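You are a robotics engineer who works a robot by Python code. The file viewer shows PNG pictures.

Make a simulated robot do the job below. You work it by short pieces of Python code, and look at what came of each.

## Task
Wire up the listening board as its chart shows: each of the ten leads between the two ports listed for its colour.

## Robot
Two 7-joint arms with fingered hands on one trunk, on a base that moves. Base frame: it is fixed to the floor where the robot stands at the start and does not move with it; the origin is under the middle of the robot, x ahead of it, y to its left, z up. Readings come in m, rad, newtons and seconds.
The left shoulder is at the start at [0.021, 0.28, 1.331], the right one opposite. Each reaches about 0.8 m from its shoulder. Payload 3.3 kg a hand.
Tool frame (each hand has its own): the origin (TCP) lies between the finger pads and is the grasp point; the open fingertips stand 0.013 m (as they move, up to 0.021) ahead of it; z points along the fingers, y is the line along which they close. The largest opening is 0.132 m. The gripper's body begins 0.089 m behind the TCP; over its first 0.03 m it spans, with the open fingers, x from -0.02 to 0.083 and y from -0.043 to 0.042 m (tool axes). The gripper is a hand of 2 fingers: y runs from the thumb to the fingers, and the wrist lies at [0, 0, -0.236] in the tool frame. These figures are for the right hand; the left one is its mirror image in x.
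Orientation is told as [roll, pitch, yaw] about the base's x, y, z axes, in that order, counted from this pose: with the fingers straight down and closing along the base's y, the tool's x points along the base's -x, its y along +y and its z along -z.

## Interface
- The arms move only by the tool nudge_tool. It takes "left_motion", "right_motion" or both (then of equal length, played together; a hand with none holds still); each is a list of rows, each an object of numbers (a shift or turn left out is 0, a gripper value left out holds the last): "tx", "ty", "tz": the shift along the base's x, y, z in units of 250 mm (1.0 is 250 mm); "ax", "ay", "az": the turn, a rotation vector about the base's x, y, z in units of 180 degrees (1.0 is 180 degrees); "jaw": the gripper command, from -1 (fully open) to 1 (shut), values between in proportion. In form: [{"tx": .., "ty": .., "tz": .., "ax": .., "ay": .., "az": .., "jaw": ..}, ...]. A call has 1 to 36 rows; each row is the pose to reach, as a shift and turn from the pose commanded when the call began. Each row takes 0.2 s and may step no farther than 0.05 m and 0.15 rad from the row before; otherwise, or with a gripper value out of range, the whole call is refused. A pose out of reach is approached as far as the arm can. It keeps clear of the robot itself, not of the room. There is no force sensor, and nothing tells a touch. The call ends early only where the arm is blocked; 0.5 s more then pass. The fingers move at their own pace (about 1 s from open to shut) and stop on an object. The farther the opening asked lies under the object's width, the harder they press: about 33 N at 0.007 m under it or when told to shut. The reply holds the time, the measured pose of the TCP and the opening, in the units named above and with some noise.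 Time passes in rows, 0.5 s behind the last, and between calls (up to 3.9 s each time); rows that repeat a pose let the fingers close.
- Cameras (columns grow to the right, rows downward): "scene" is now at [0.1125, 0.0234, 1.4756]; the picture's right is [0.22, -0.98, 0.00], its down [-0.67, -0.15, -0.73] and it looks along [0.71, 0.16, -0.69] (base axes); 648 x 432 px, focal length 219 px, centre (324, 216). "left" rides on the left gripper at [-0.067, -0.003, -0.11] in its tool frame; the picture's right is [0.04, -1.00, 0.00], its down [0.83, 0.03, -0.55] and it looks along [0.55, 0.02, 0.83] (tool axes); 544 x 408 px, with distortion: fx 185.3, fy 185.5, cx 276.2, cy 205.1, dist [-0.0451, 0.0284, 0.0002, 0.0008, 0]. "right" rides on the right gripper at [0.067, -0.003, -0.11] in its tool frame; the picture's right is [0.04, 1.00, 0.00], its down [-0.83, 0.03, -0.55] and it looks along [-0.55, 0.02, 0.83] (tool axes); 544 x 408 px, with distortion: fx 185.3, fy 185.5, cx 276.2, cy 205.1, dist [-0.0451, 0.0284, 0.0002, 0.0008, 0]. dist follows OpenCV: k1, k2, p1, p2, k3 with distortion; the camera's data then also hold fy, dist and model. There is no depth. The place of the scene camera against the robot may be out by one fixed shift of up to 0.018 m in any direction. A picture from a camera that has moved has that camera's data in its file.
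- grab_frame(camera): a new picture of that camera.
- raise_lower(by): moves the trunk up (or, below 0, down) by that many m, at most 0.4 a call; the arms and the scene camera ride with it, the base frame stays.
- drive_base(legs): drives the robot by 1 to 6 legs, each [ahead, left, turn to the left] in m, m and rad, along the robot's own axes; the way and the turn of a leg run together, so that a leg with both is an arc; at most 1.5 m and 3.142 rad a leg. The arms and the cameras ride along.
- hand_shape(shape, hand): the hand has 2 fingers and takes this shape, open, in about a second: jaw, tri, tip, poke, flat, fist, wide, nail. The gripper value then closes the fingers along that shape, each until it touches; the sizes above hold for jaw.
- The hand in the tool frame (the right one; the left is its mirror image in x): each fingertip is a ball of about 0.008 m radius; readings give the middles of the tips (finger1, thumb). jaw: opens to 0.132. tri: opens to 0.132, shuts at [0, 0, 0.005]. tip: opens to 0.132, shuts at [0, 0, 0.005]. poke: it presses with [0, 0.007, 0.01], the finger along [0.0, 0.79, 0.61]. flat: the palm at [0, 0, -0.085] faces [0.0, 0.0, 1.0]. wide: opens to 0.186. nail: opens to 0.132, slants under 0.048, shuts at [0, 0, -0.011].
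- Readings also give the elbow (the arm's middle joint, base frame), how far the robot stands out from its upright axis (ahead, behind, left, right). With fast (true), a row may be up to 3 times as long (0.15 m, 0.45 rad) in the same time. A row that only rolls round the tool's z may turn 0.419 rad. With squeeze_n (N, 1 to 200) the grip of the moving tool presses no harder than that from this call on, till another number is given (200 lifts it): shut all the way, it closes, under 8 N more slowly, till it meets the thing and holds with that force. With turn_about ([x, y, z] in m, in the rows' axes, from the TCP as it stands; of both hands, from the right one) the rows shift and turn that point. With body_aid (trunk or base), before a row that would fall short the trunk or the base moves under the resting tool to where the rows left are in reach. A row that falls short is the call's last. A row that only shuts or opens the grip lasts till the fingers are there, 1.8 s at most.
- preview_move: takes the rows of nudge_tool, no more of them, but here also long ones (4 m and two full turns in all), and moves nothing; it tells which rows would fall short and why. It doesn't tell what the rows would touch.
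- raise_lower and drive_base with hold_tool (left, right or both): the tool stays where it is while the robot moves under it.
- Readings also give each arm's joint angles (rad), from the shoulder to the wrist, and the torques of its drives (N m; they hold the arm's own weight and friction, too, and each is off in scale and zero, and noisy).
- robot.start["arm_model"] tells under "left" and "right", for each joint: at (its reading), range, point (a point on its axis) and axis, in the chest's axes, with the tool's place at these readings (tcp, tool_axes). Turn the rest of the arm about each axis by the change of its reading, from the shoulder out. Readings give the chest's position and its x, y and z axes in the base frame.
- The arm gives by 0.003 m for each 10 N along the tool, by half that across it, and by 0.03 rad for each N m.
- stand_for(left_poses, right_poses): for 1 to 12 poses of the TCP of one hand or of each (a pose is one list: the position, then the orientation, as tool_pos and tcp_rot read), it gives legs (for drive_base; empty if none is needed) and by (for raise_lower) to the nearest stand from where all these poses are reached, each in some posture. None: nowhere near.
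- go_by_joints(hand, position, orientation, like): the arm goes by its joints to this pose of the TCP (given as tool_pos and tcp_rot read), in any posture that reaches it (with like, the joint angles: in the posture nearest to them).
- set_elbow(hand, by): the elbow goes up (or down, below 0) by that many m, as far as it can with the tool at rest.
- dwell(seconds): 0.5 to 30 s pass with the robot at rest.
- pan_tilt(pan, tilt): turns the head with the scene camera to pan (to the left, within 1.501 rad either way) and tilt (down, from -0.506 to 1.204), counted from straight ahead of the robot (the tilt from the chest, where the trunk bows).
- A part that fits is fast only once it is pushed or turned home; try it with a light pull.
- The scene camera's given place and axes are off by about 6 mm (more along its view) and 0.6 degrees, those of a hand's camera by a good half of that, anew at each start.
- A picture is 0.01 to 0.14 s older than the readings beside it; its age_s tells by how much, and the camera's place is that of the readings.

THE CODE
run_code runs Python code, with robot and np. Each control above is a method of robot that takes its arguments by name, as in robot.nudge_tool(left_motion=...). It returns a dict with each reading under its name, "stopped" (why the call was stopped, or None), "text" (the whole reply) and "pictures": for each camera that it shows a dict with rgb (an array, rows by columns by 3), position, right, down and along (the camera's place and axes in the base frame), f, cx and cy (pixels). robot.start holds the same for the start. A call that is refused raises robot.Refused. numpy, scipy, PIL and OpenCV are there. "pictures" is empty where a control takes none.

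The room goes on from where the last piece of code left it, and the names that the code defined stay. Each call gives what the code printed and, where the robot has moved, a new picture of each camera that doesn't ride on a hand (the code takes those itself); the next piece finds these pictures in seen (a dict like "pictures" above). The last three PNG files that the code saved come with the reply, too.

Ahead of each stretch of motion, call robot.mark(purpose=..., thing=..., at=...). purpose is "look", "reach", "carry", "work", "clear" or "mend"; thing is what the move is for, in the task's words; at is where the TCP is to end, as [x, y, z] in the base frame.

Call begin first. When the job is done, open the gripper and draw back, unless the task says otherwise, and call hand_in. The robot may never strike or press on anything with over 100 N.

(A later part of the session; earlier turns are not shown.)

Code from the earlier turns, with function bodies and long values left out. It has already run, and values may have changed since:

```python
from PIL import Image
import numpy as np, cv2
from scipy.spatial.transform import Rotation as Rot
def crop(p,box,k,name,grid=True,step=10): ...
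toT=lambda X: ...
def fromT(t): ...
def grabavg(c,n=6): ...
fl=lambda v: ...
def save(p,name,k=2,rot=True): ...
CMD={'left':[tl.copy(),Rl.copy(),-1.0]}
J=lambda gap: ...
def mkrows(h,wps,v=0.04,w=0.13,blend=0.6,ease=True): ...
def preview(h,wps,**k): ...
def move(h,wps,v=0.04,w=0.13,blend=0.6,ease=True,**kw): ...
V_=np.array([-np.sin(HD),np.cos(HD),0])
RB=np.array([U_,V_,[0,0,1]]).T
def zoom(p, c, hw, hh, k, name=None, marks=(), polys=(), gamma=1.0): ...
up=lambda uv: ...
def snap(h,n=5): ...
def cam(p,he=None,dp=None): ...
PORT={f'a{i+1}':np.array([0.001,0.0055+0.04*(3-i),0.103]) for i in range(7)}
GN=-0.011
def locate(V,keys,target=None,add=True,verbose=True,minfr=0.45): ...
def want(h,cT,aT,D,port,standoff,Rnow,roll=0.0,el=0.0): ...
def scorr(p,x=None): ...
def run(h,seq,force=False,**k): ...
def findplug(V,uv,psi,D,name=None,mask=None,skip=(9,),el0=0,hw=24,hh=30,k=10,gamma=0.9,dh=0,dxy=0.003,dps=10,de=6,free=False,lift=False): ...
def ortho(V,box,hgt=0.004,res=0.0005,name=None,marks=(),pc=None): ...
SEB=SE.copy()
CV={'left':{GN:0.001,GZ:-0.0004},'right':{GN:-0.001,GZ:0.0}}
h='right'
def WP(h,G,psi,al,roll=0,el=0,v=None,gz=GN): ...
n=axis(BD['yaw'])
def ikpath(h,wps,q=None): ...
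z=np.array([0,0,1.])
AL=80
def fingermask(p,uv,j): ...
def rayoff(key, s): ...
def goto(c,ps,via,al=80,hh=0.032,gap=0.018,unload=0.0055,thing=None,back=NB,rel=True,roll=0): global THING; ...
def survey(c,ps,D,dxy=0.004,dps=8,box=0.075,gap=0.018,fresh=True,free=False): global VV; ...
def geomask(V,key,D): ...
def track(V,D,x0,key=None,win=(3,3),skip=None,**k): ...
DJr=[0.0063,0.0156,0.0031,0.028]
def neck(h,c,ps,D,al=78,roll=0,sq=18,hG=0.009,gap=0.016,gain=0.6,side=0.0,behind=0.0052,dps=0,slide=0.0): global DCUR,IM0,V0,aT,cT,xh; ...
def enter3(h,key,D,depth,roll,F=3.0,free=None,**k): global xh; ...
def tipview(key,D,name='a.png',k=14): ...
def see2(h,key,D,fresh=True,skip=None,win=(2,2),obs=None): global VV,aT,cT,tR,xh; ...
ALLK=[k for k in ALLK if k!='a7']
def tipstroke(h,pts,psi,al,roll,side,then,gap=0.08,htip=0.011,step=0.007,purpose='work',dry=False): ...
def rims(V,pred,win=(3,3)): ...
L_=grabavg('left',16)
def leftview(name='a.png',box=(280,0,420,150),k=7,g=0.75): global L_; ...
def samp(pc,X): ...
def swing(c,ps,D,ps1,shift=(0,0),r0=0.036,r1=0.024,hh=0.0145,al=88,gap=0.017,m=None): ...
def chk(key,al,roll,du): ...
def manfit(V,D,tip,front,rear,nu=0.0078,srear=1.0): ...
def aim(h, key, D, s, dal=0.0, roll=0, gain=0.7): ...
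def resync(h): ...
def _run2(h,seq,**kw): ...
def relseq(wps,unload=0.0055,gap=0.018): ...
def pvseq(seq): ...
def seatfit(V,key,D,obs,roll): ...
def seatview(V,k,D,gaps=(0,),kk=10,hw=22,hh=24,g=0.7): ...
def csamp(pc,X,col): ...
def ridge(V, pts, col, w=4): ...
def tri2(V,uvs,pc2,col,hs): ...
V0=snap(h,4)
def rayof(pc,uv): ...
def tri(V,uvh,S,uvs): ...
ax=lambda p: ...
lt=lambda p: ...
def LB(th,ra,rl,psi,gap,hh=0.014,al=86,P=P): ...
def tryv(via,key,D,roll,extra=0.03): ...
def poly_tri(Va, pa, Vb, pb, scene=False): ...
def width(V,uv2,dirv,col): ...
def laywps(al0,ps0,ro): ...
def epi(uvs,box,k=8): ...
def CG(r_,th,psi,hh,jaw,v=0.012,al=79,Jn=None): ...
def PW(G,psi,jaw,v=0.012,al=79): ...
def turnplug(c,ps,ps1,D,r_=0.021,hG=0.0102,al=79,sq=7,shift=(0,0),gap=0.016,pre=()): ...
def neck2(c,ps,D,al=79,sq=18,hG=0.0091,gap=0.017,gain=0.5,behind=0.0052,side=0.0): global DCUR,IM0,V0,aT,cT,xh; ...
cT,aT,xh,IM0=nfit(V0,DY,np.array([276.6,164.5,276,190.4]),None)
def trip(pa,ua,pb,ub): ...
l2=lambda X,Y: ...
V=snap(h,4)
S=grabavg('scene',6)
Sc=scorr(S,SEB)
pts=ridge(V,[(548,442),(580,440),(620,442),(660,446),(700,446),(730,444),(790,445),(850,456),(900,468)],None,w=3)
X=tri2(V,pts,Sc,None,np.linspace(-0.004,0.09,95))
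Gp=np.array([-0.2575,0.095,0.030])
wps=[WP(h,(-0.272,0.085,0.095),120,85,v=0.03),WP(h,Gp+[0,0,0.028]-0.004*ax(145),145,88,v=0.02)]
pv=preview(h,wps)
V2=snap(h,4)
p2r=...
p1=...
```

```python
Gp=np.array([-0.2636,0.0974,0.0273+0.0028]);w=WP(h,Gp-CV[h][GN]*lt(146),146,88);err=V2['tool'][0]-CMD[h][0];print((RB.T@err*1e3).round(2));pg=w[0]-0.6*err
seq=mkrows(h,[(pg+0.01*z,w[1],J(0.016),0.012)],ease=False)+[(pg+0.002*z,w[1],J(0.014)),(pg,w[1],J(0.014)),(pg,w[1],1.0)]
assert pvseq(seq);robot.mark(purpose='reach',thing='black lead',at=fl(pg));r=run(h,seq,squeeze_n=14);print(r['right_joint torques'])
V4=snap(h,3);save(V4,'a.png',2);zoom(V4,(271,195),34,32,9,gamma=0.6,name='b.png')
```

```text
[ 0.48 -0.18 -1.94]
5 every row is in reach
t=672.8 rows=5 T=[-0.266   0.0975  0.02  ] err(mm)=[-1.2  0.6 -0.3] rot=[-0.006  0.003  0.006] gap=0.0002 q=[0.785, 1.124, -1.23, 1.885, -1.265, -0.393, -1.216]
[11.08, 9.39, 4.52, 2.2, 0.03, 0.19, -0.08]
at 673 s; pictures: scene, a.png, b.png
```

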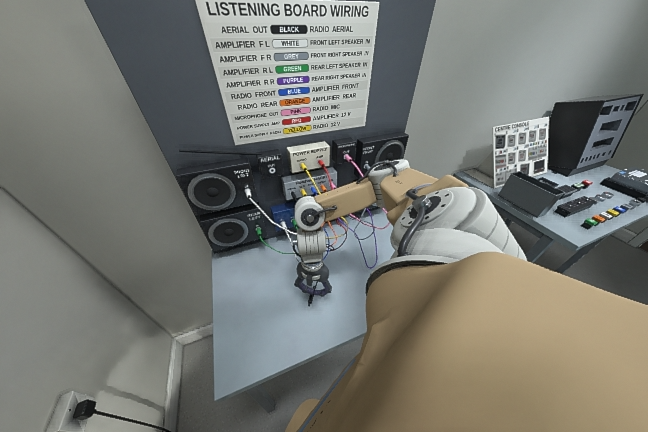

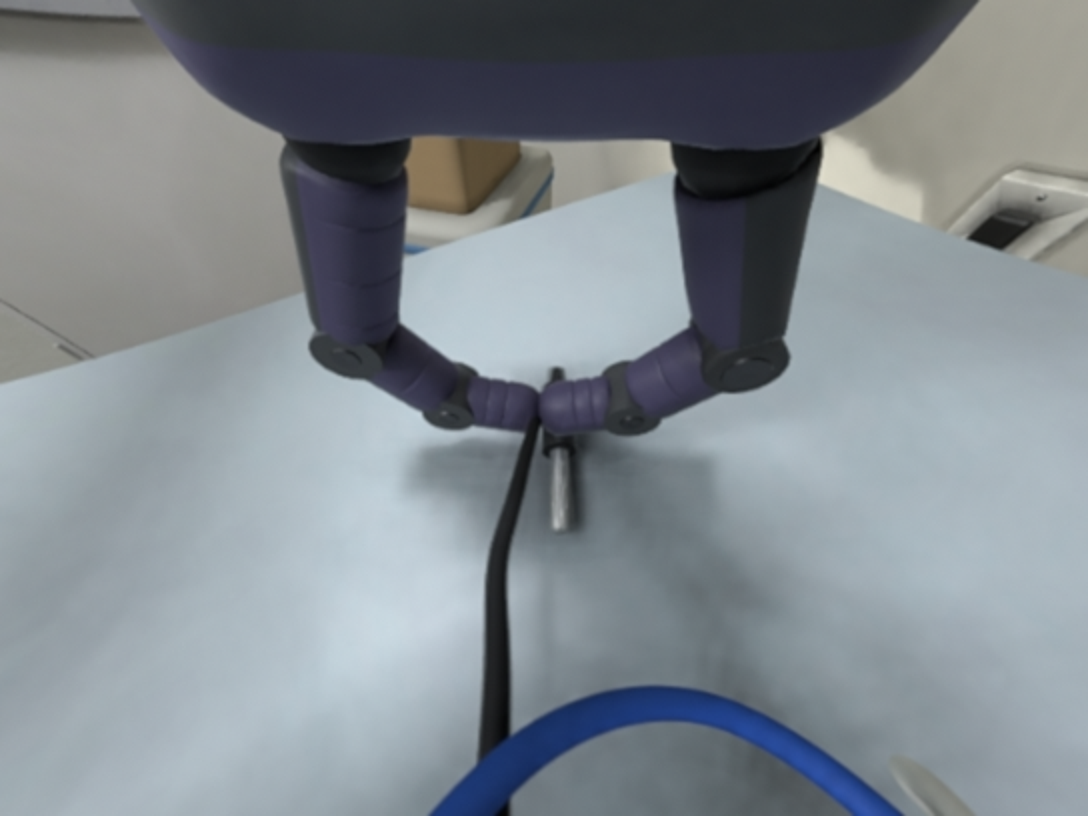

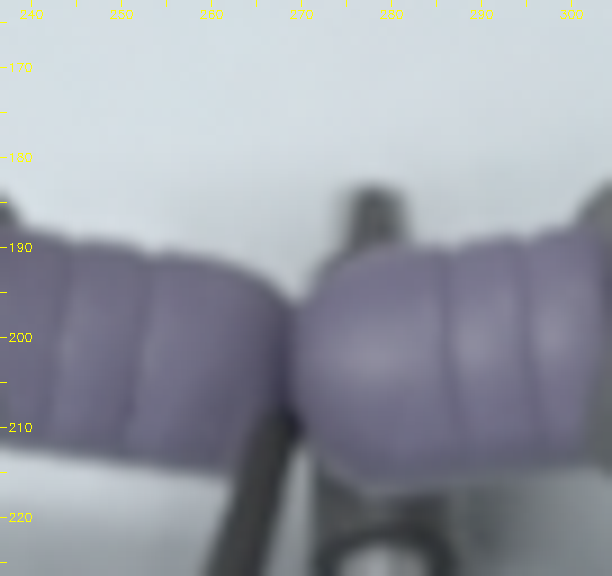

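```python
wps=[WP(h,(-0.272,0.105,0.07),146,86,v=0.014),WP(h,(-0.295,0.128,0.125),146,82,v=0.018),WP(h,(-0.33,0.158,0.128),146,78,v=0.016)]
ikpath(h,wps);pv=preview(h,wps);assert 'every row' in pv['text'],pv['text']
robot.mark(purpose='carry',thing='black lead',at=fl(wps[-1][0]));r=move(h,wps);print(r['right_joint torques'])
V=snap(h,2);save(V,'a.png',2);S=grabavg('scene',4);Sc=scorr(S,SEB);crop(S,(250,150,380,330),6,'b.png',grid=True);leftview('c.png',box=(250,0,440,190),k=5)
```

```text
[-0.273  0.105  0.059] [ 1.17  1.17 -1.61  1.99 -1.21 -0.25 -1.08] margin 0.26 elbow [-0.26 -0.09  0.43]
[-0.296  0.129  0.114] [ 1.61  1.16 -1.94  2.16 -1.18 -0.08 -0.89] margin 0.29 elbow [-0.25 -0.08  0.48]
[-0.332  0.159  0.117] [ 1.67  1.07 -2.04  2.22 -1.07 -0.06 -0.76] margin 0.29 elbow [-0.24 -0.06  0.49]
t=676.7 rows=12 T=[-0.3318  0.1586  0.1167] err(mm)=[ 0.1 -0.6 -0.5] rot=[-0.002  0.003  0.002] gap=0.0002 q=[1.328, 1.117, -1.581, 2.229, -1.293, -0.094, -0.773]
[10.84, 3.67, 4.48, 1.62, 0.32, 0.28, -0.13]
at 677 s; pictures: scene, a.png, b.png, c.png
```

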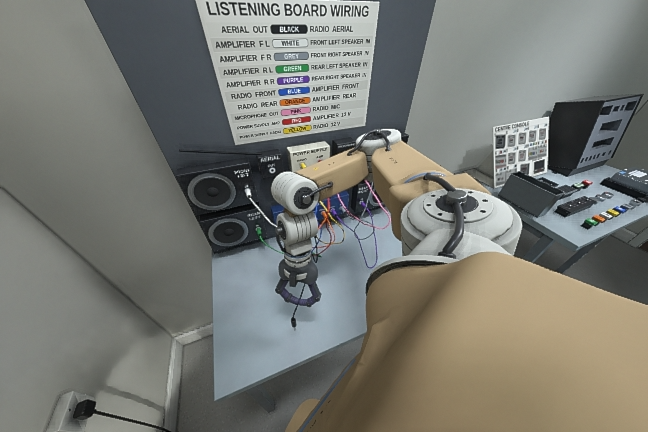

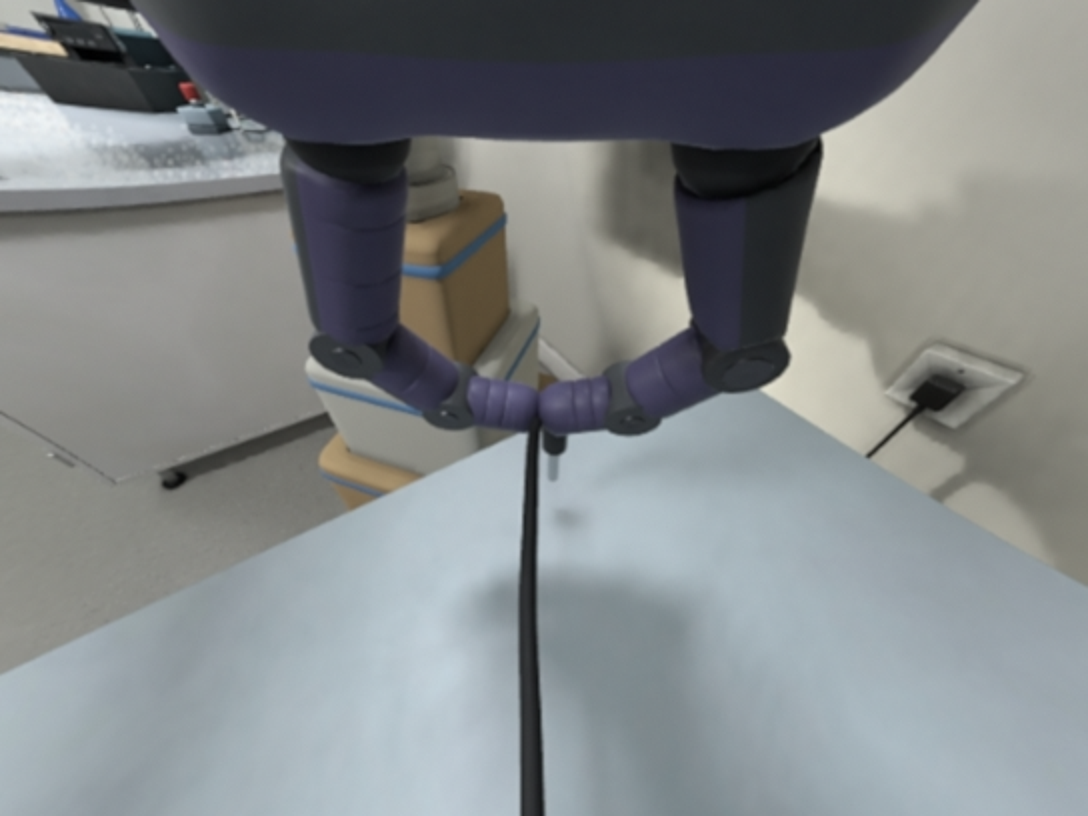

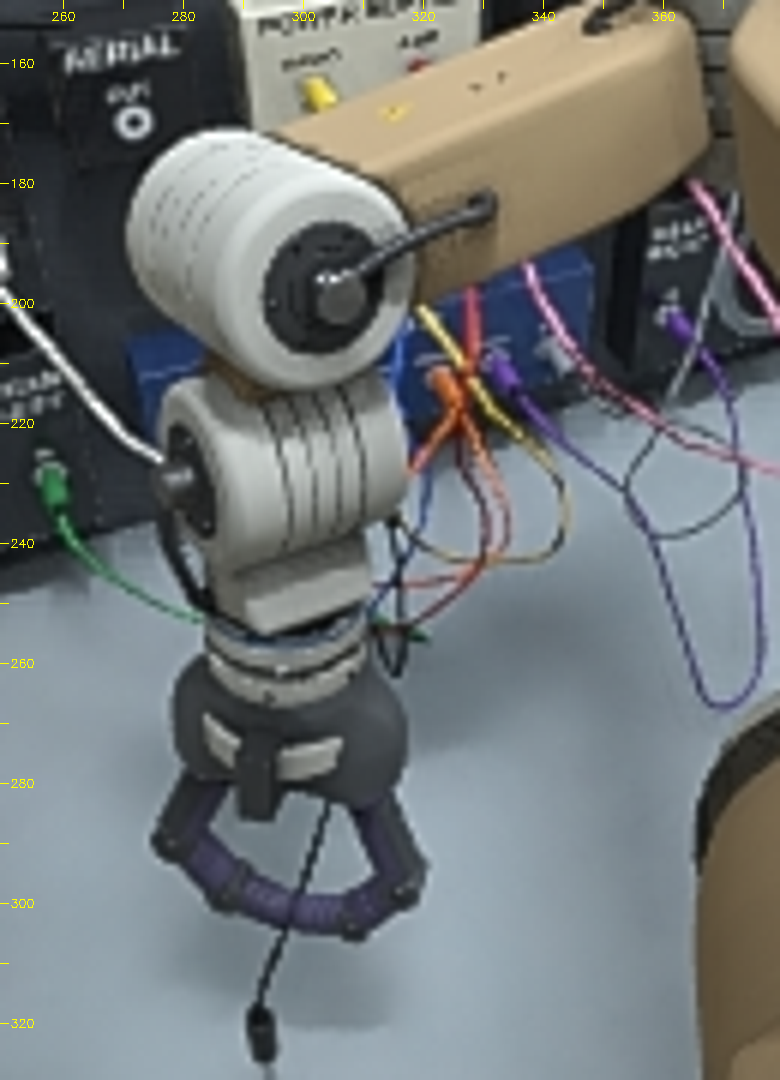

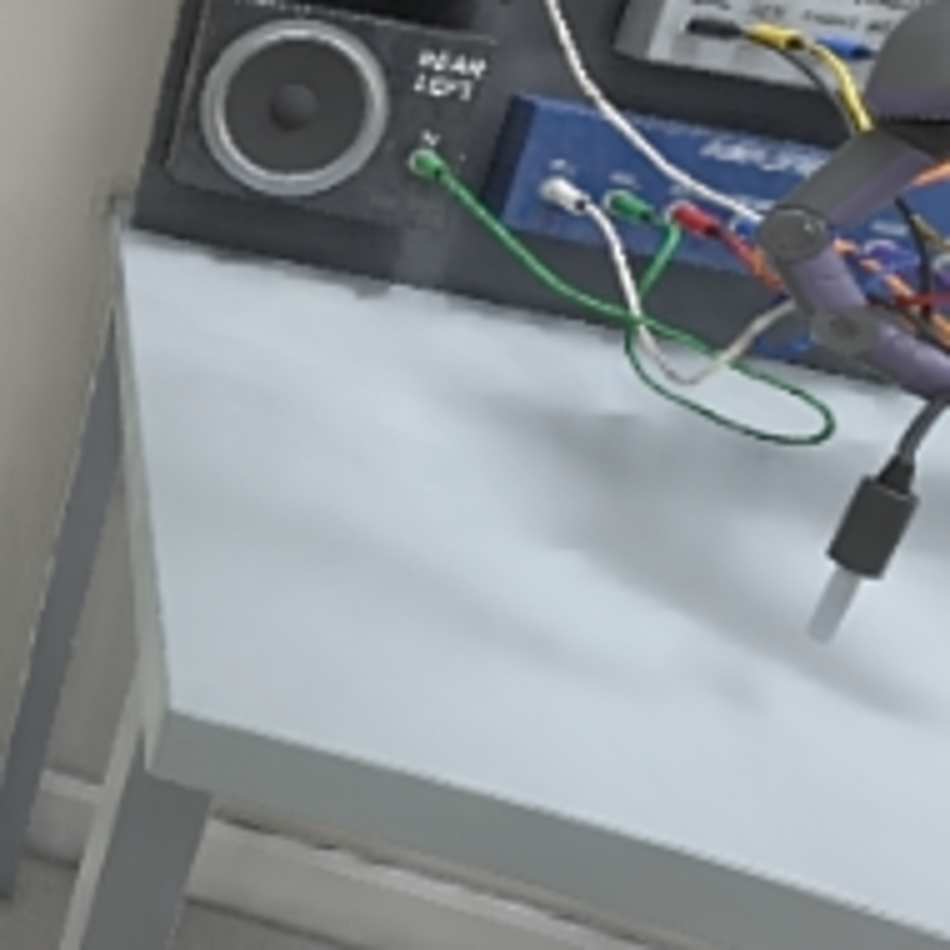

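```python
l2=lambda X,Y:(250+Y/5-0.5,190-X/5-0.5)
print('tip',trip(L_,l2(820,638),cam(V),up((276.2,239))),'body end',trip(L_,l2(853,570),cam(V),up((277,224.5))),'joint',trip(L_,l2(905,452),Sc,(292.8,316.5)))
```

```text
tip (array([-0.3491,  0.1812,  0.0407]), 0.0033) body end (array([-0.3481,  0.1802,  0.0675]), 0.0033) joint (array([-0.3526,  0.1831,  0.112 ]), 0.0074)
at 677 s; pictures: none, as the robot has not moved
```

```python
P0=np.array([-0.348,0.172,0]);dd=ax(-38)
wps=[WP(h,P0+[0,0,0.103],144,79,v=0.014)]+[WP(h,P0+d*dd+[0,0,hh],143,79,v=0.011) for d,hh in [(0.004,0.093),(0.028,0.087),(0.052,0.073),(0.07,0.05),(0.079,0.027)]]
pv=preview(h,wps);assert 'every row' in pv['text'],pv['text']
robot.mark(purpose='carry',thing='black lead',at=fl(wps[-1][0]));r=move(h,wps,blend=0.45)
V=snap(h,2);save(V,'a.png',2);ortho(V,(-0.42,-0.22,0.04,0.24),res=0.0003,name='b.png');leftview('c.png',box=(250,0,440,190),k=5)
```

```text
t=680.1 rows=15 T=[-0.2897  0.124   0.0134] err(mm)=[-2.2 -0.6 -2.8] rot=[0.001 0.003 0.002] gap=0.0002 q=[1.07, 1.131, -1.656, 1.852, -1.004, -0.178, -1.173]
at 680 s; pictures: scene, a.png, b.png, c.png
```

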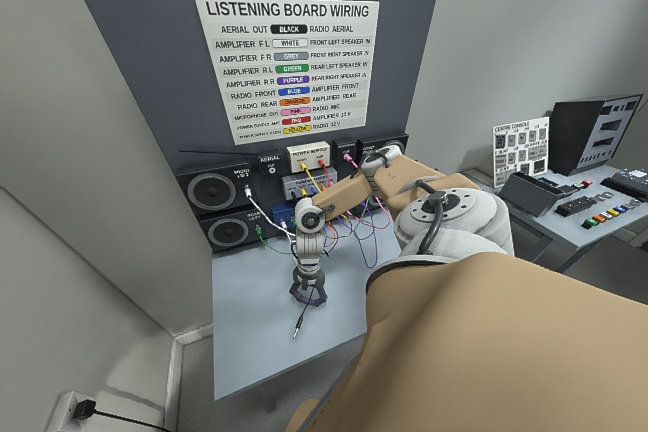

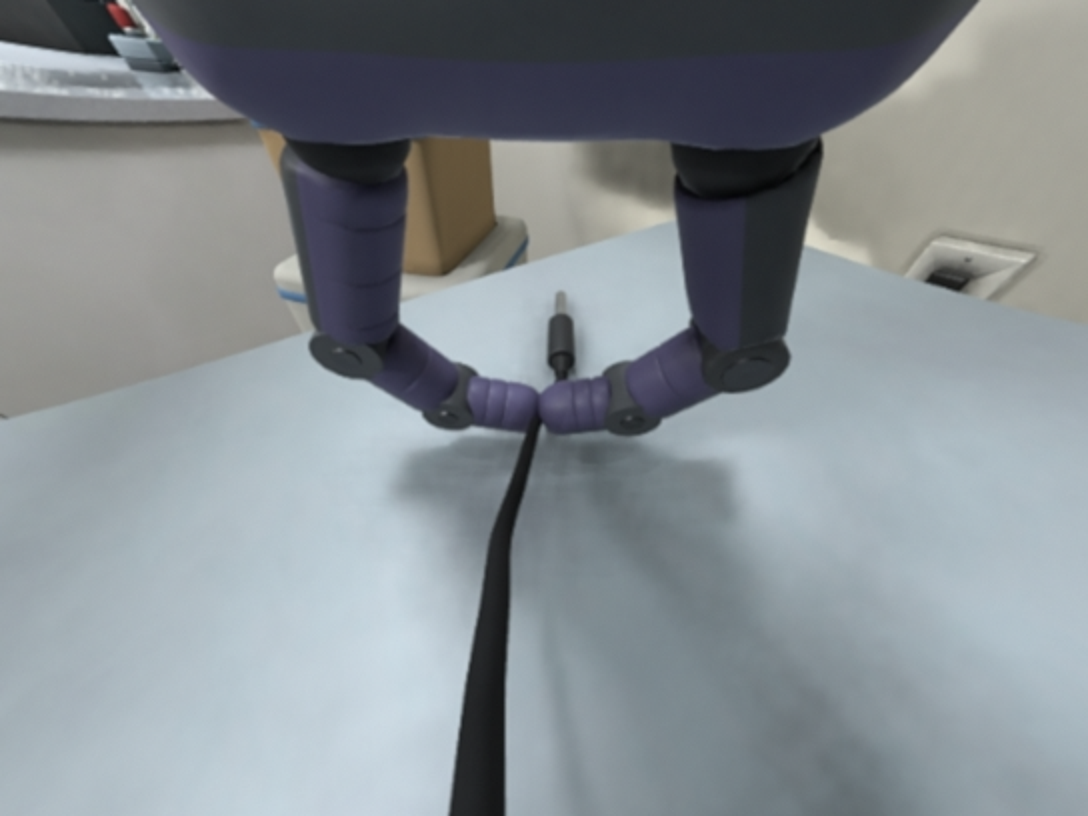

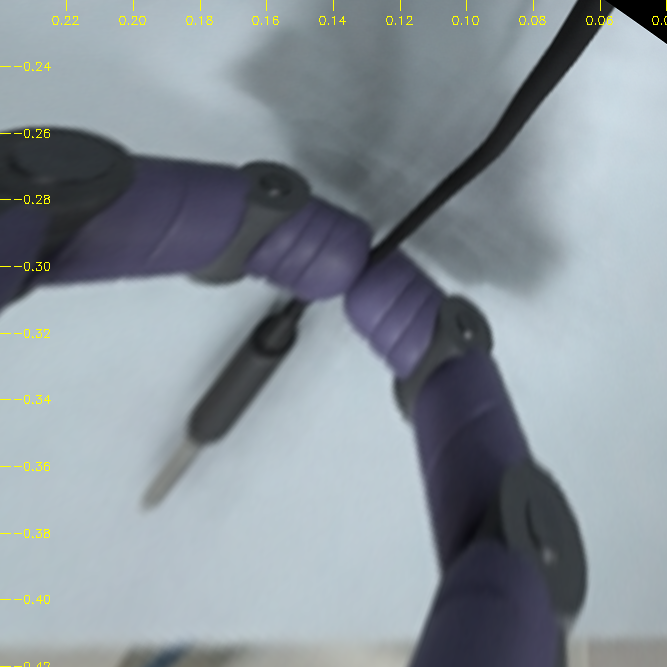

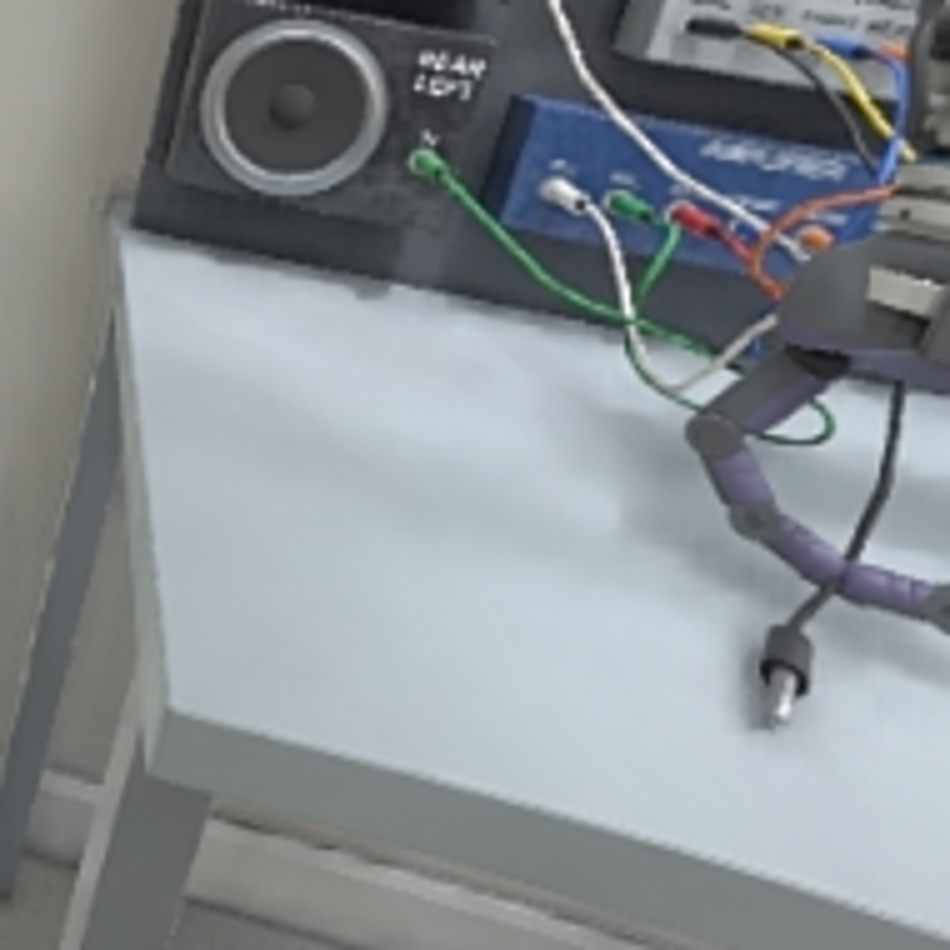

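```python
c,ps,el,im=findplug(V,(280,169),144,DJr,mask=fingermask,skip=(9,8),dxy=0.004,dps=6,de=3,k=8,hw=26,hh=40)
p,R,_=CMD[h]
r=goto(c,ps,[(p,R,J(0.022))],al=79,hh=0.026,gap=0.02,rel=False)
c,ps,el=survey(c,ps,DJr,dxy=0.008,dps=8)
```

```text
plug [-0.3295  0.1641  0.0069] psi,el [143.    0.2] [] rms 0.22 score 57.1
[-0.287  0.125  0.016] [ 1.07  1.12 -1.65  1.84 -1.01 -0.17 -1.17] margin 0.46 elbow [-0.26 -0.09  0.41]
[-0.315  0.152  0.015] [ 1.08  1.04 -1.67  1.9  -1.02 -0.25 -1.04] margin 0.45 elbow [-0.26 -0.06  0.4 ]
every row is in reach
t=681.9 rows=5 T=[-0.3156  0.1505  0.0147] err(mm)=[-0.4 -1.7 -0.5] rot=[0.    0.003 0.001] gap=0.0188 q=[1.098, 1.049, -1.696, 1.923, -1.011, -0.246, -1.033]
plug [-0.3338  0.1597  0.0069] psi,el [141.4   0.3] [] rms 0.23 score 57.7
at 682 s; pictures: scene, a.png, b.png
```

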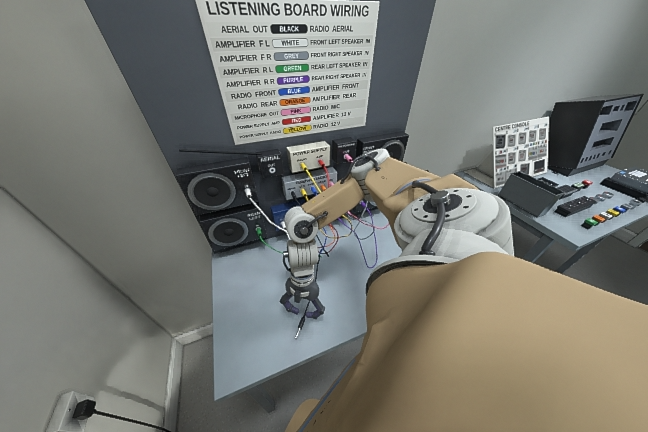

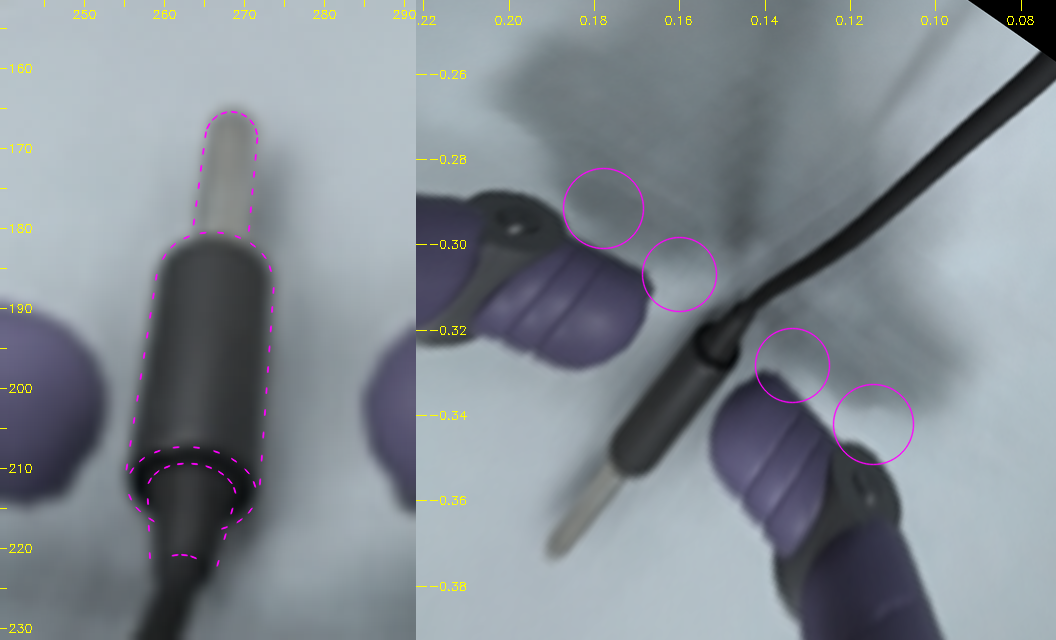

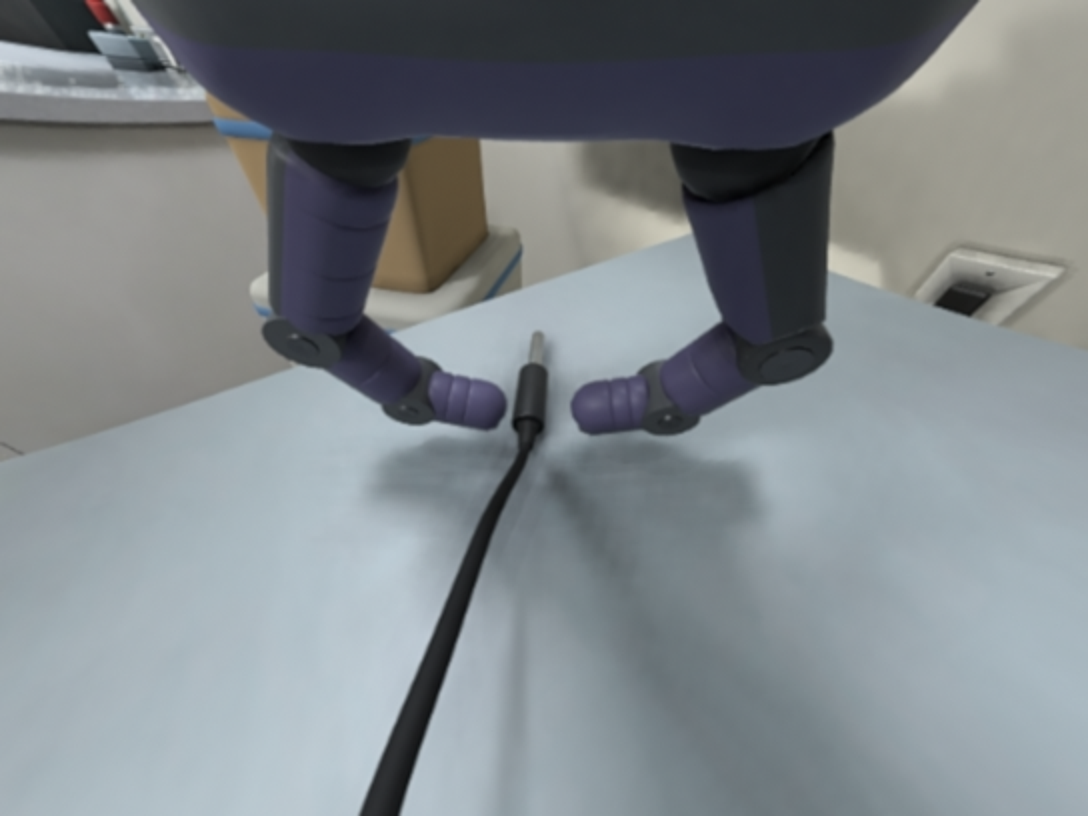

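```python
r=neck(h,c,ps,DJr,al=79,hG=0.0092,behind=0.0050,gap=0.018)
Image.fromarray(np.hstack([IM0[:576],zoom(V0,(271,178),34,32,9,gamma=0.6)])).save('a.png');print(r['right_finger_gap'])
```

```text
t=683.8 rows=5 T=[-0.3205  0.1474 -0.0012] err(mm)=[-0.7 -0.6  0.4] rot=[-0.     0.004  0.002] gap=0.0045 q=[1.051, 1.042, -1.707, 1.897, -0.956, -0.271, -1.045]
[10.65, 5.26, 3.85, 1.79, 0.24, 0.17, -0.16]
neck v,h [-0.93 -6.37] yaw,el [0.87 1.13] rms 0.09 rims [271.6 166.1 271.1 193.5] seen [272.3 166.3 271.3 192.8]
0.0045
at 684 s; pictures: scene, a.png
```

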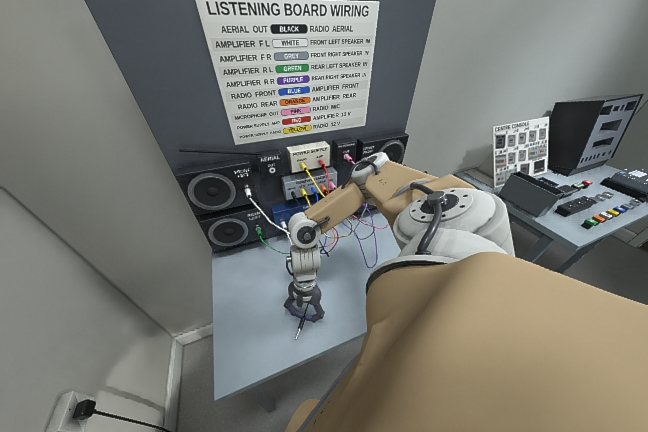

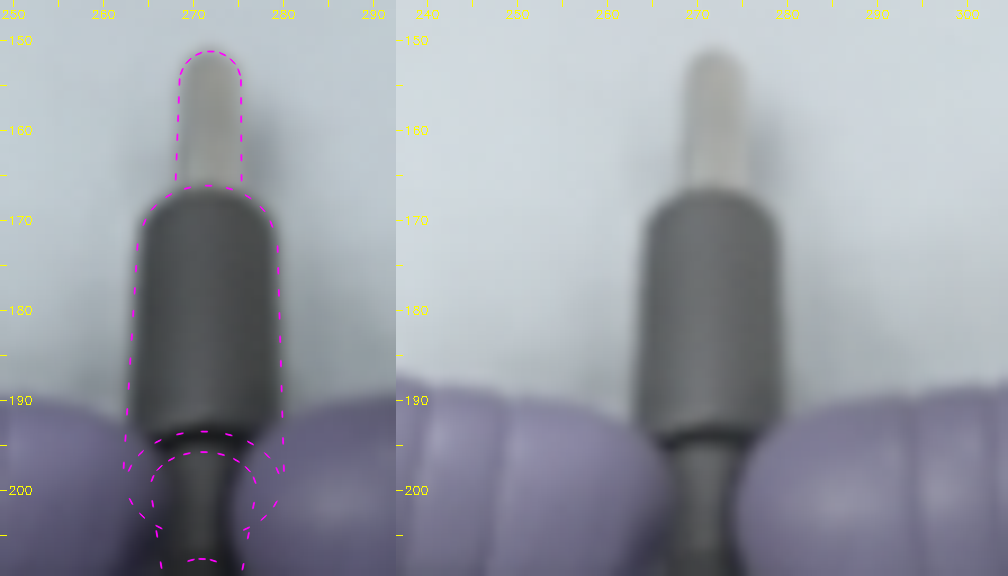

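```python
p,R,_=CMD[h];pg=p-0.0017*z-0.0002*(RB@ax(ps))
robot.mark(purpose='mend',thing='black lead',at=fl(pg));r=run(h,[(p,R,J(0.013)),(pg,R,J(0.013)),(pg,R,J(0.013)),(pg,R,1.0),(pg,R,1.0)],squeeze_n=18);print(r['right_joint torques'])
V0=snap(h,3);cT,aT,xh,IM0=track(V0,DJr,xh+[0,0,0.001,0,0],win=(3,3))
Image.fromarray(np.hstack([IM0[:576],zoom(V0,(271,178),34,32,9,gamma=0.6)])).save('a.png');print(r['right_finger_gap'])
```

```text
t=686.0 rows=5 T=[-0.3203  0.1476 -0.0037] err(mm)=[-0.7 -0.4 -0.4] rot=[-0.     0.004  0.002] gap=0.0046 q=[1.045, 1.038, -1.707, 1.89, -0.951, -0.272, -1.049]
[9.99, 5.52, 3.47, 1.87, 0.16, 0.2, -0.14]
neck v,h [-1.01 -4.25] yaw,el [1.15 2.75] rms 0.1 rims [271.6 163.1 271.3 191.3] seen [271.6 163.4 271.1 190.5]
0.0046
at 686 s; pictures: scene, a.png
```

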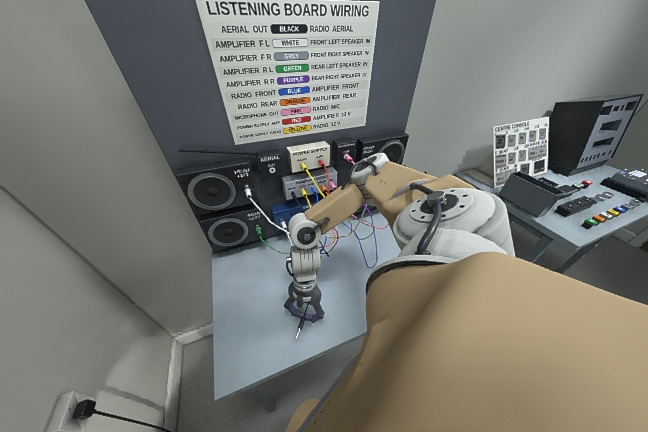

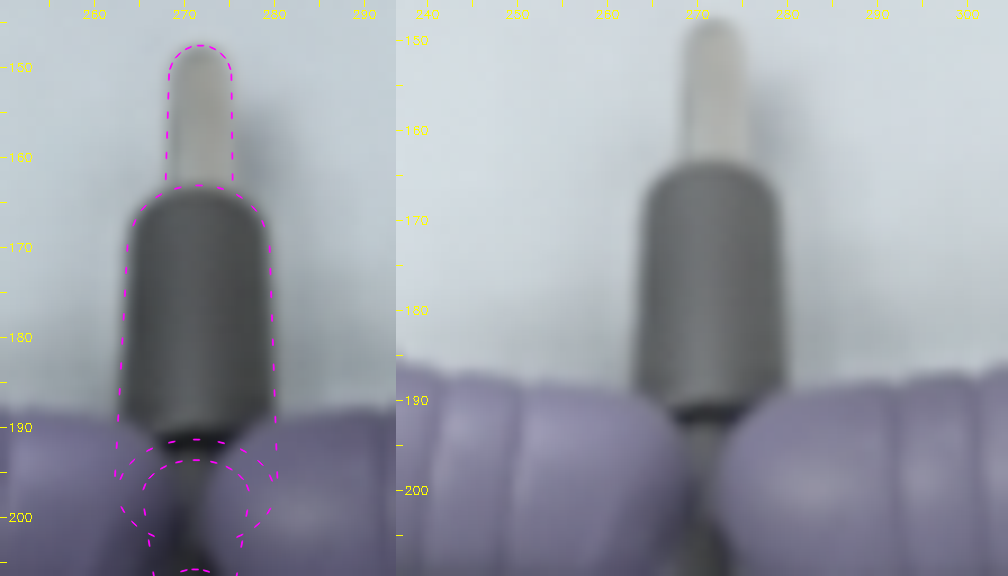

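```python
p,R,_=CMD[h]
via=[(p+0.014*z,R,None,0.012),WP(h,(-0.30,0.15,0.10),135,82,roll=3,v=0.035),WP(h,(-0.27,0.16,0.20),95,86,roll=10),WP(h,(-0.23,0.15,0.275),40,86,roll=14),WP(h,(-0.17,0.135,0.315),6,81,roll=12,v=0.03)]
t=tryv(via,'aer',DJr,10,extra=0.055);print(t);assert 'every row' in t;ikpath(h,via)
robot.mark(purpose='carry',thing='black lead',at=fl(via[-1][0]));r=move(h,via);print(r['right_joint torques'],r['right_finger_gap'])
V1_=snap(h,3);cT,aT,xh,i1=track(V1_,DJr,xh+[0,0,-0.0005,0,0],win=(4,3));Image.fromarray(np.hstack([IM0,i1,zoom(V1_,(271,178),34,32,9,gamma=0.6)])).save('a.png');save(V1_,'c.png',2)
S=grabavg('scene',4);Sc=scorr(S,SEB);crop(S,(240,140,380,290),7,'b.png',grid=True)
```

```text
every row is in reach
[-0.32   0.148  0.011] [ 1.07  1.05 -1.69  1.92 -0.99 -0.27 -1.02] margin 0.48 elbow [-0.26 -0.07  0.4 ]
[-0.301  0.151  0.089] [ 1.53  1.05 -1.94  2.07 -1.13 -0.1  -0.67] margin 0.34 elbow [-0.24 -0.05  0.47]
[-0.272  0.161  0.189] [ 2.02  1.01 -2.16  2.05 -1.2   0.27  0.05] margin 0.27 elbow [-0.25 -0.05  0.55]
[-0.231  0.153  0.264] [ 2.35  1.19 -2.22  2.05 -1.28  0.38  0.86] margin 0.19 elbow [-0.27 -0.11  0.56]
[-0.169  0.137  0.304] [ 2.52  1.19 -2.27  2.   -1.36  0.25  1.38] margin 0.11 elbow [-0.28 -0.12  0.58]
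t=691.6 rows=23 T=[-0.169   0.1367  0.3027] err(mm)=[-0.4 -0.8 -1.7] rot=[-0.003 -0.003  0.001] gap=0.0007 q=[2.403, 1.225, -2.101, 2.014, -1.442, 0.223, 1.381]
[10.04, -8.97, 5.26, -0.24, 0.37, 0.1, -0.07] 0.0007
neck v,h [-0.68 -6.48] yaw,el [1.26 8.9 ] rms 0.22 rims [271.1 162.7 270.7 194.4] seen [271.6 162.9 271.3 192.7]
at 692 s; pictures: scene, a.png, c.png, b.png
```

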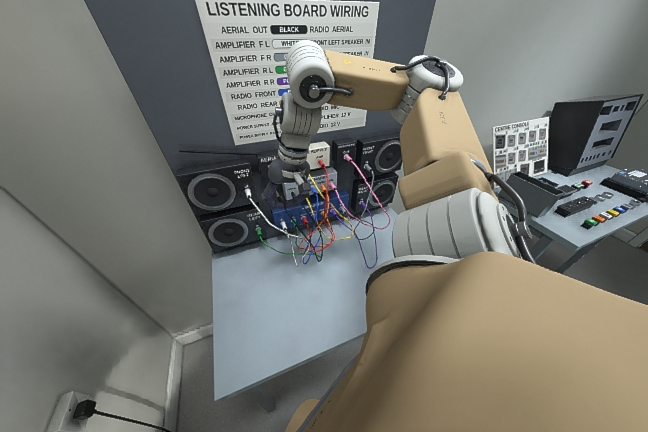

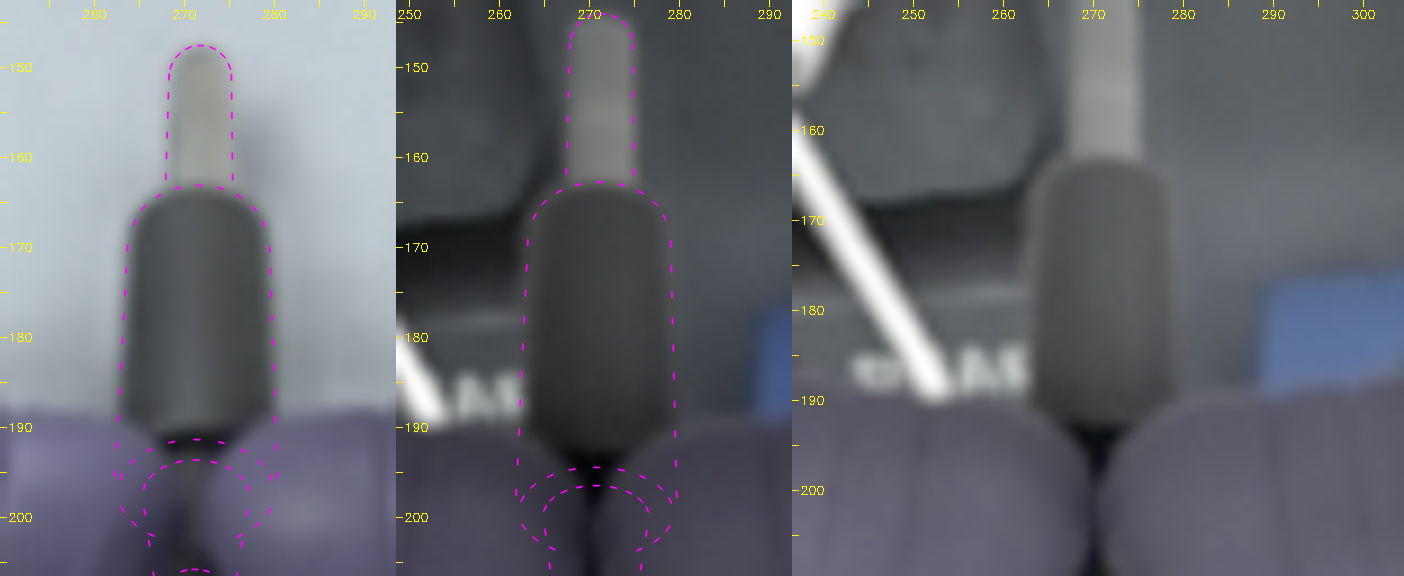

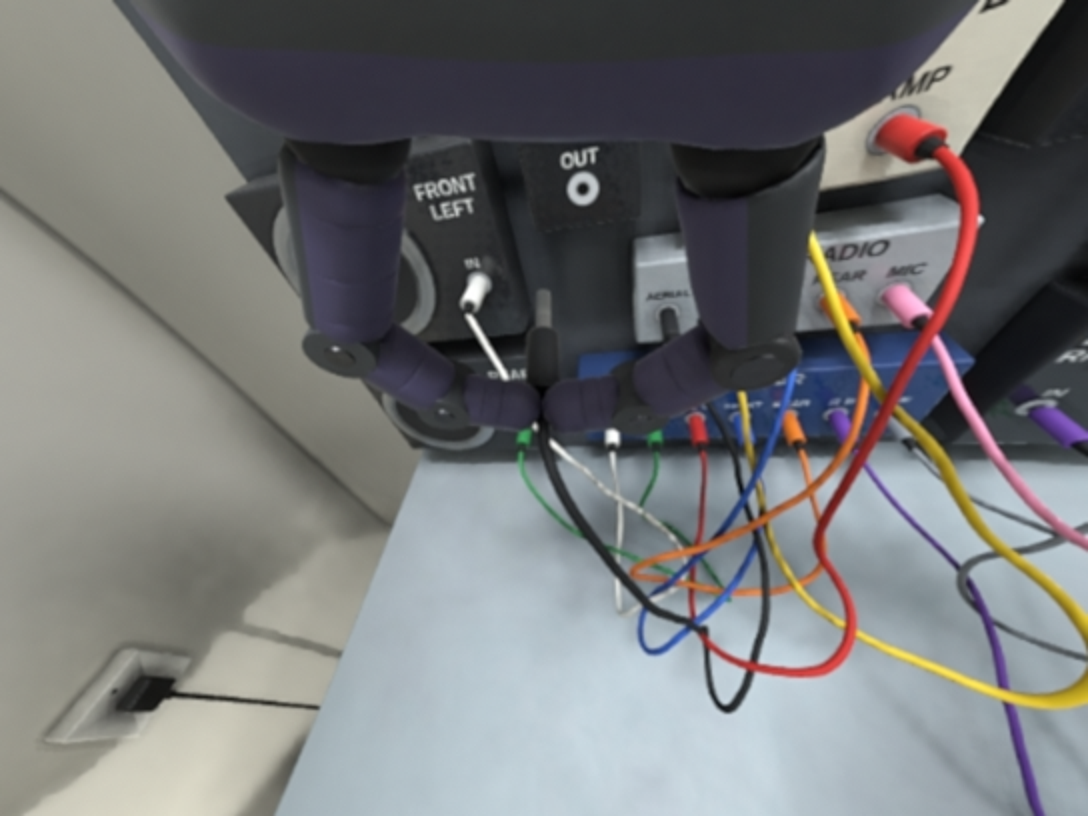

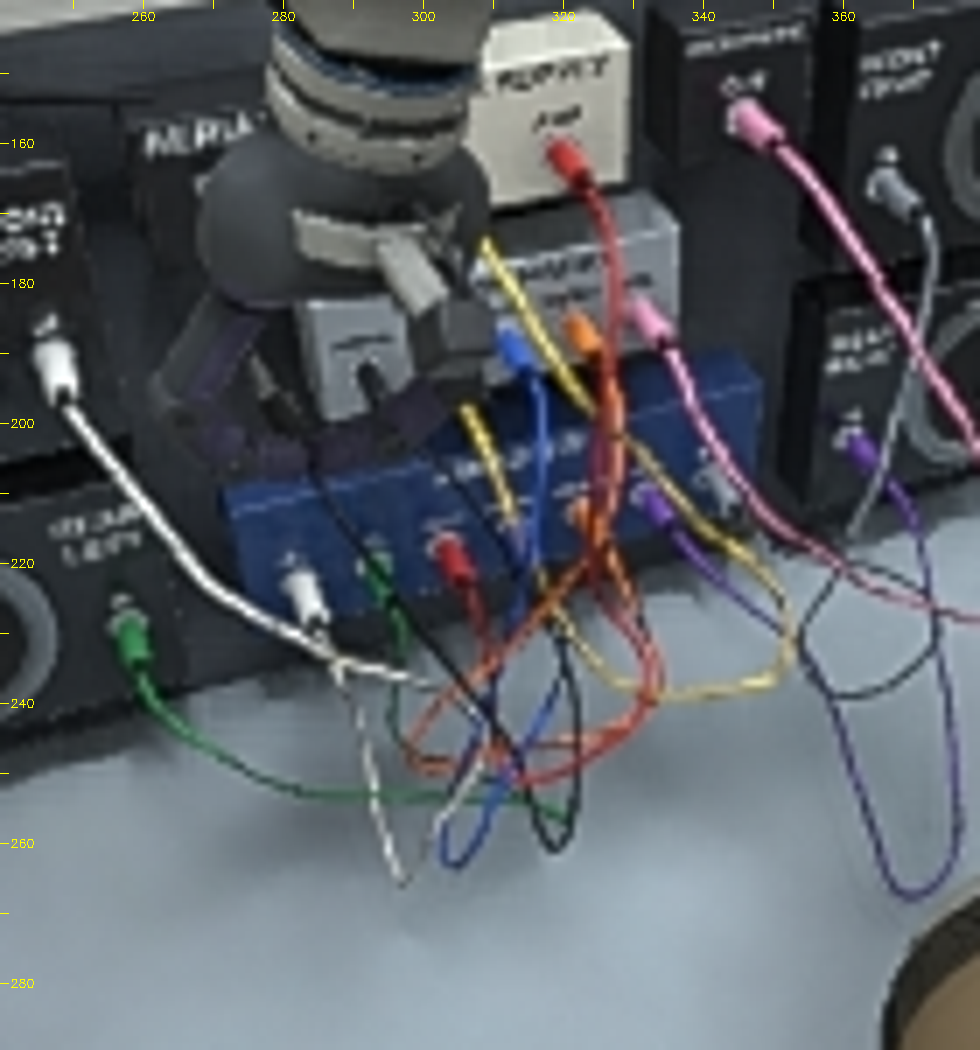

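```python
VV=V1_;tR=locate(VV,ALLK,'aer',add=False)
def raypose(key,D,roll,s,almax):
    el=max(0.0,np.degrees(xh[4])+AL-almax);Rr=Rot.from_rotvec(n*np.radians(roll)).as_matrix();pw,Rw=want(h,cT,aT,D,PORT[key],0.0,tR[1],np.radians(roll),0.0)
    tipT=cT+aT*(D[1]+D[3]);Rw=Rot.from_rotvec(-np.radians(el)*(Rr@V_)).as_matrix()@Rw;pw=fromT(PORT[key])-Rw@tipT
    w=pw+Rw@(tR[1].T@(cam(VV)['position']-tR[0]))-fromT(PORT[key]);w=w/(-(w@n));return pw+w*(s+D[2])+D[2]*(Rw@aT),Rw
print(np.array(robot.start['arm_model']['right']['range']).round(2))
for roll in (5,12,20):
  for almax in (82,85):
    pw,Rw=raypose('aer',DJr,roll,0.012,almax);wps=[(pw,Rw,None),(pw+0.016*n-0.004*z,Rw,None),(pw+0.05*n-0.004*z,Rw,None)]
    print(roll,almax,preview(h,wps,v=0.01)['text'].split('\n')[0][:150],'wrist u',toT(wps[-1][0]-0.2364*Rw[:,2])[0].round(3))
    if almax==82:ikpath(h,wps)
```

```text
psA fr=0.53 d=[ 0.01 -0.02];  aer fr=1.00 d=[ 0.23 -0.14];
[[-1.15  2.97]
 [-0.4   2.57]
 [-2.57  2.57]
 [ 0.03  2.51]
 [-1.47  1.47]
 [-2.01  2.01]
 [-3.    3.  ]]
5 82 every row is in reach wrist u -0.061
[-0.078  0.13   0.322] [ 2.36  0.9  -2.33  1.42 -1.38  0.38  1.13] margin 0.09 elbow [-0.27 -0.04  0.61]
[-0.062  0.13   0.318] [ 2.32  0.86 -2.34  1.31 -1.36  0.4   1.07] margin 0.11 elbow [-0.26 -0.03  0.61]
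[-0.028  0.13   0.318] [ 2.21  0.76 -2.37  1.01 -1.35  0.5   0.9 ] margin 0.12 elbow [-0.26  0.01  0.6 ]
5 85 every row is in reach wrist u -0.049
12 82 every row is in reach wrist u -0.061
[-0.078  0.13   0.322] [ 2.39  1.02 -2.29  1.47 -1.34  0.37  1.12] margin 0.13 elbow [-0.27 -0.07  0.6 ]
[-0.062  0.13   0.318] [ 2.34  0.98 -2.3   1.36 -1.32  0.39  1.06] margin 0.15 elbow [-0.26 -0.06  0.6 ]
[-0.028  0.13   0.318] [ 2.24  0.88 -2.32  1.09 -1.3   0.49  0.91] margin 0.17 elbow [-0.26 -0.03  0.59]
12 85 every row is in reach wrist u -0.049
20 82 every row is in reach wrist u -0.06
[-0.078  0.13   0.322] [ 2.4   1.16 -2.24  1.51 -1.3   0.36  1.09] margin 0.17 elbow [-0.28 -0.11  0.57]
[-0.062  0.13   0.318] [ 2.35  1.12 -2.25  1.41 -1.27  0.39  1.04] margin 0.2 elbow [-0.27 -0.09  0.58]
[-0.028  0.131  0.318] [ 2.26  1.01 -2.27  1.15 -1.24  0.5   0.91] margin 0.23 elbow [-0.26 -0.06  0.58]
20 85 every row is in reach wrist u -0.049
at 692 s; pictures: scene
```

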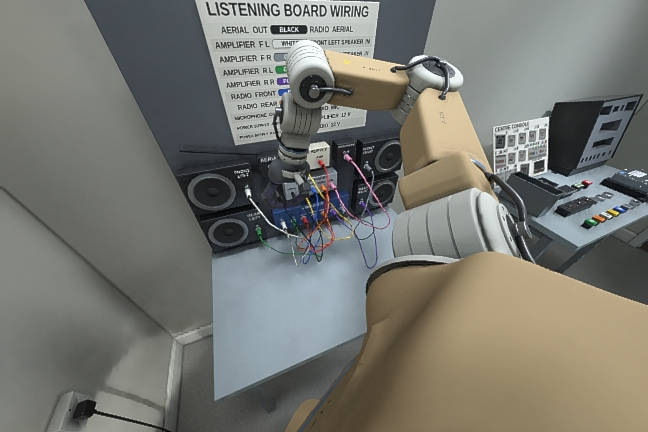

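```python
pw,Rw=raypose('aer',DJr,15,0.012,82);wps=[(pw-0.03*n,Rw,None,0.025),(pw,Rw,None,0.012)]
pv=preview(h,wps);assert 'every row' in pv['text'],pv['text']
robot.mark(purpose='carry',thing='black lead',at=fl(pw));r=move(h,wps);print(r['right_joint torques'],r['right_finger_gap'])
see2(h,'aer',DJr,win=(3,3));zoom(VV,(271,168),26,36,10,gamma=0.55,name='b.png')
```

```text
t=693.6 rows=7 T=[-0.0799  0.1292  0.3222] err(mm)=[-1.4 -0.7  0.5] rot=[ 0.002  0.001 -0.002] gap=0.0006 q=[2.356, 1.103, -2.185, 1.491, -1.381, 0.328, 1.096]
[12.51, -9.19, 5.32, -0.56, 0.35, 0.2, -0.04] 0.0006
  psA fr=0.47 d=[0.42 1.24];  aer fr=0.82 d=[-0.01  0.51];
neck v,h [-0.76 -5.39] yaw,el [1.01 6.1 ] rms 0.12 rims [271.4 162.8 270.9 192.9] seen [271.1 162.8 270.7 192.8]
tip-port mm (u,v,h) [-12.52  -3.52   7.16] yaw,el [-1.4   3.81] tilt 73.0
actual-cmd [-0.85 -1.01 -0.2 ] tip ball px [271.7 149.2] hole px [270.1 147. ]
at 694 s; pictures: scene, a.png, b.png
```

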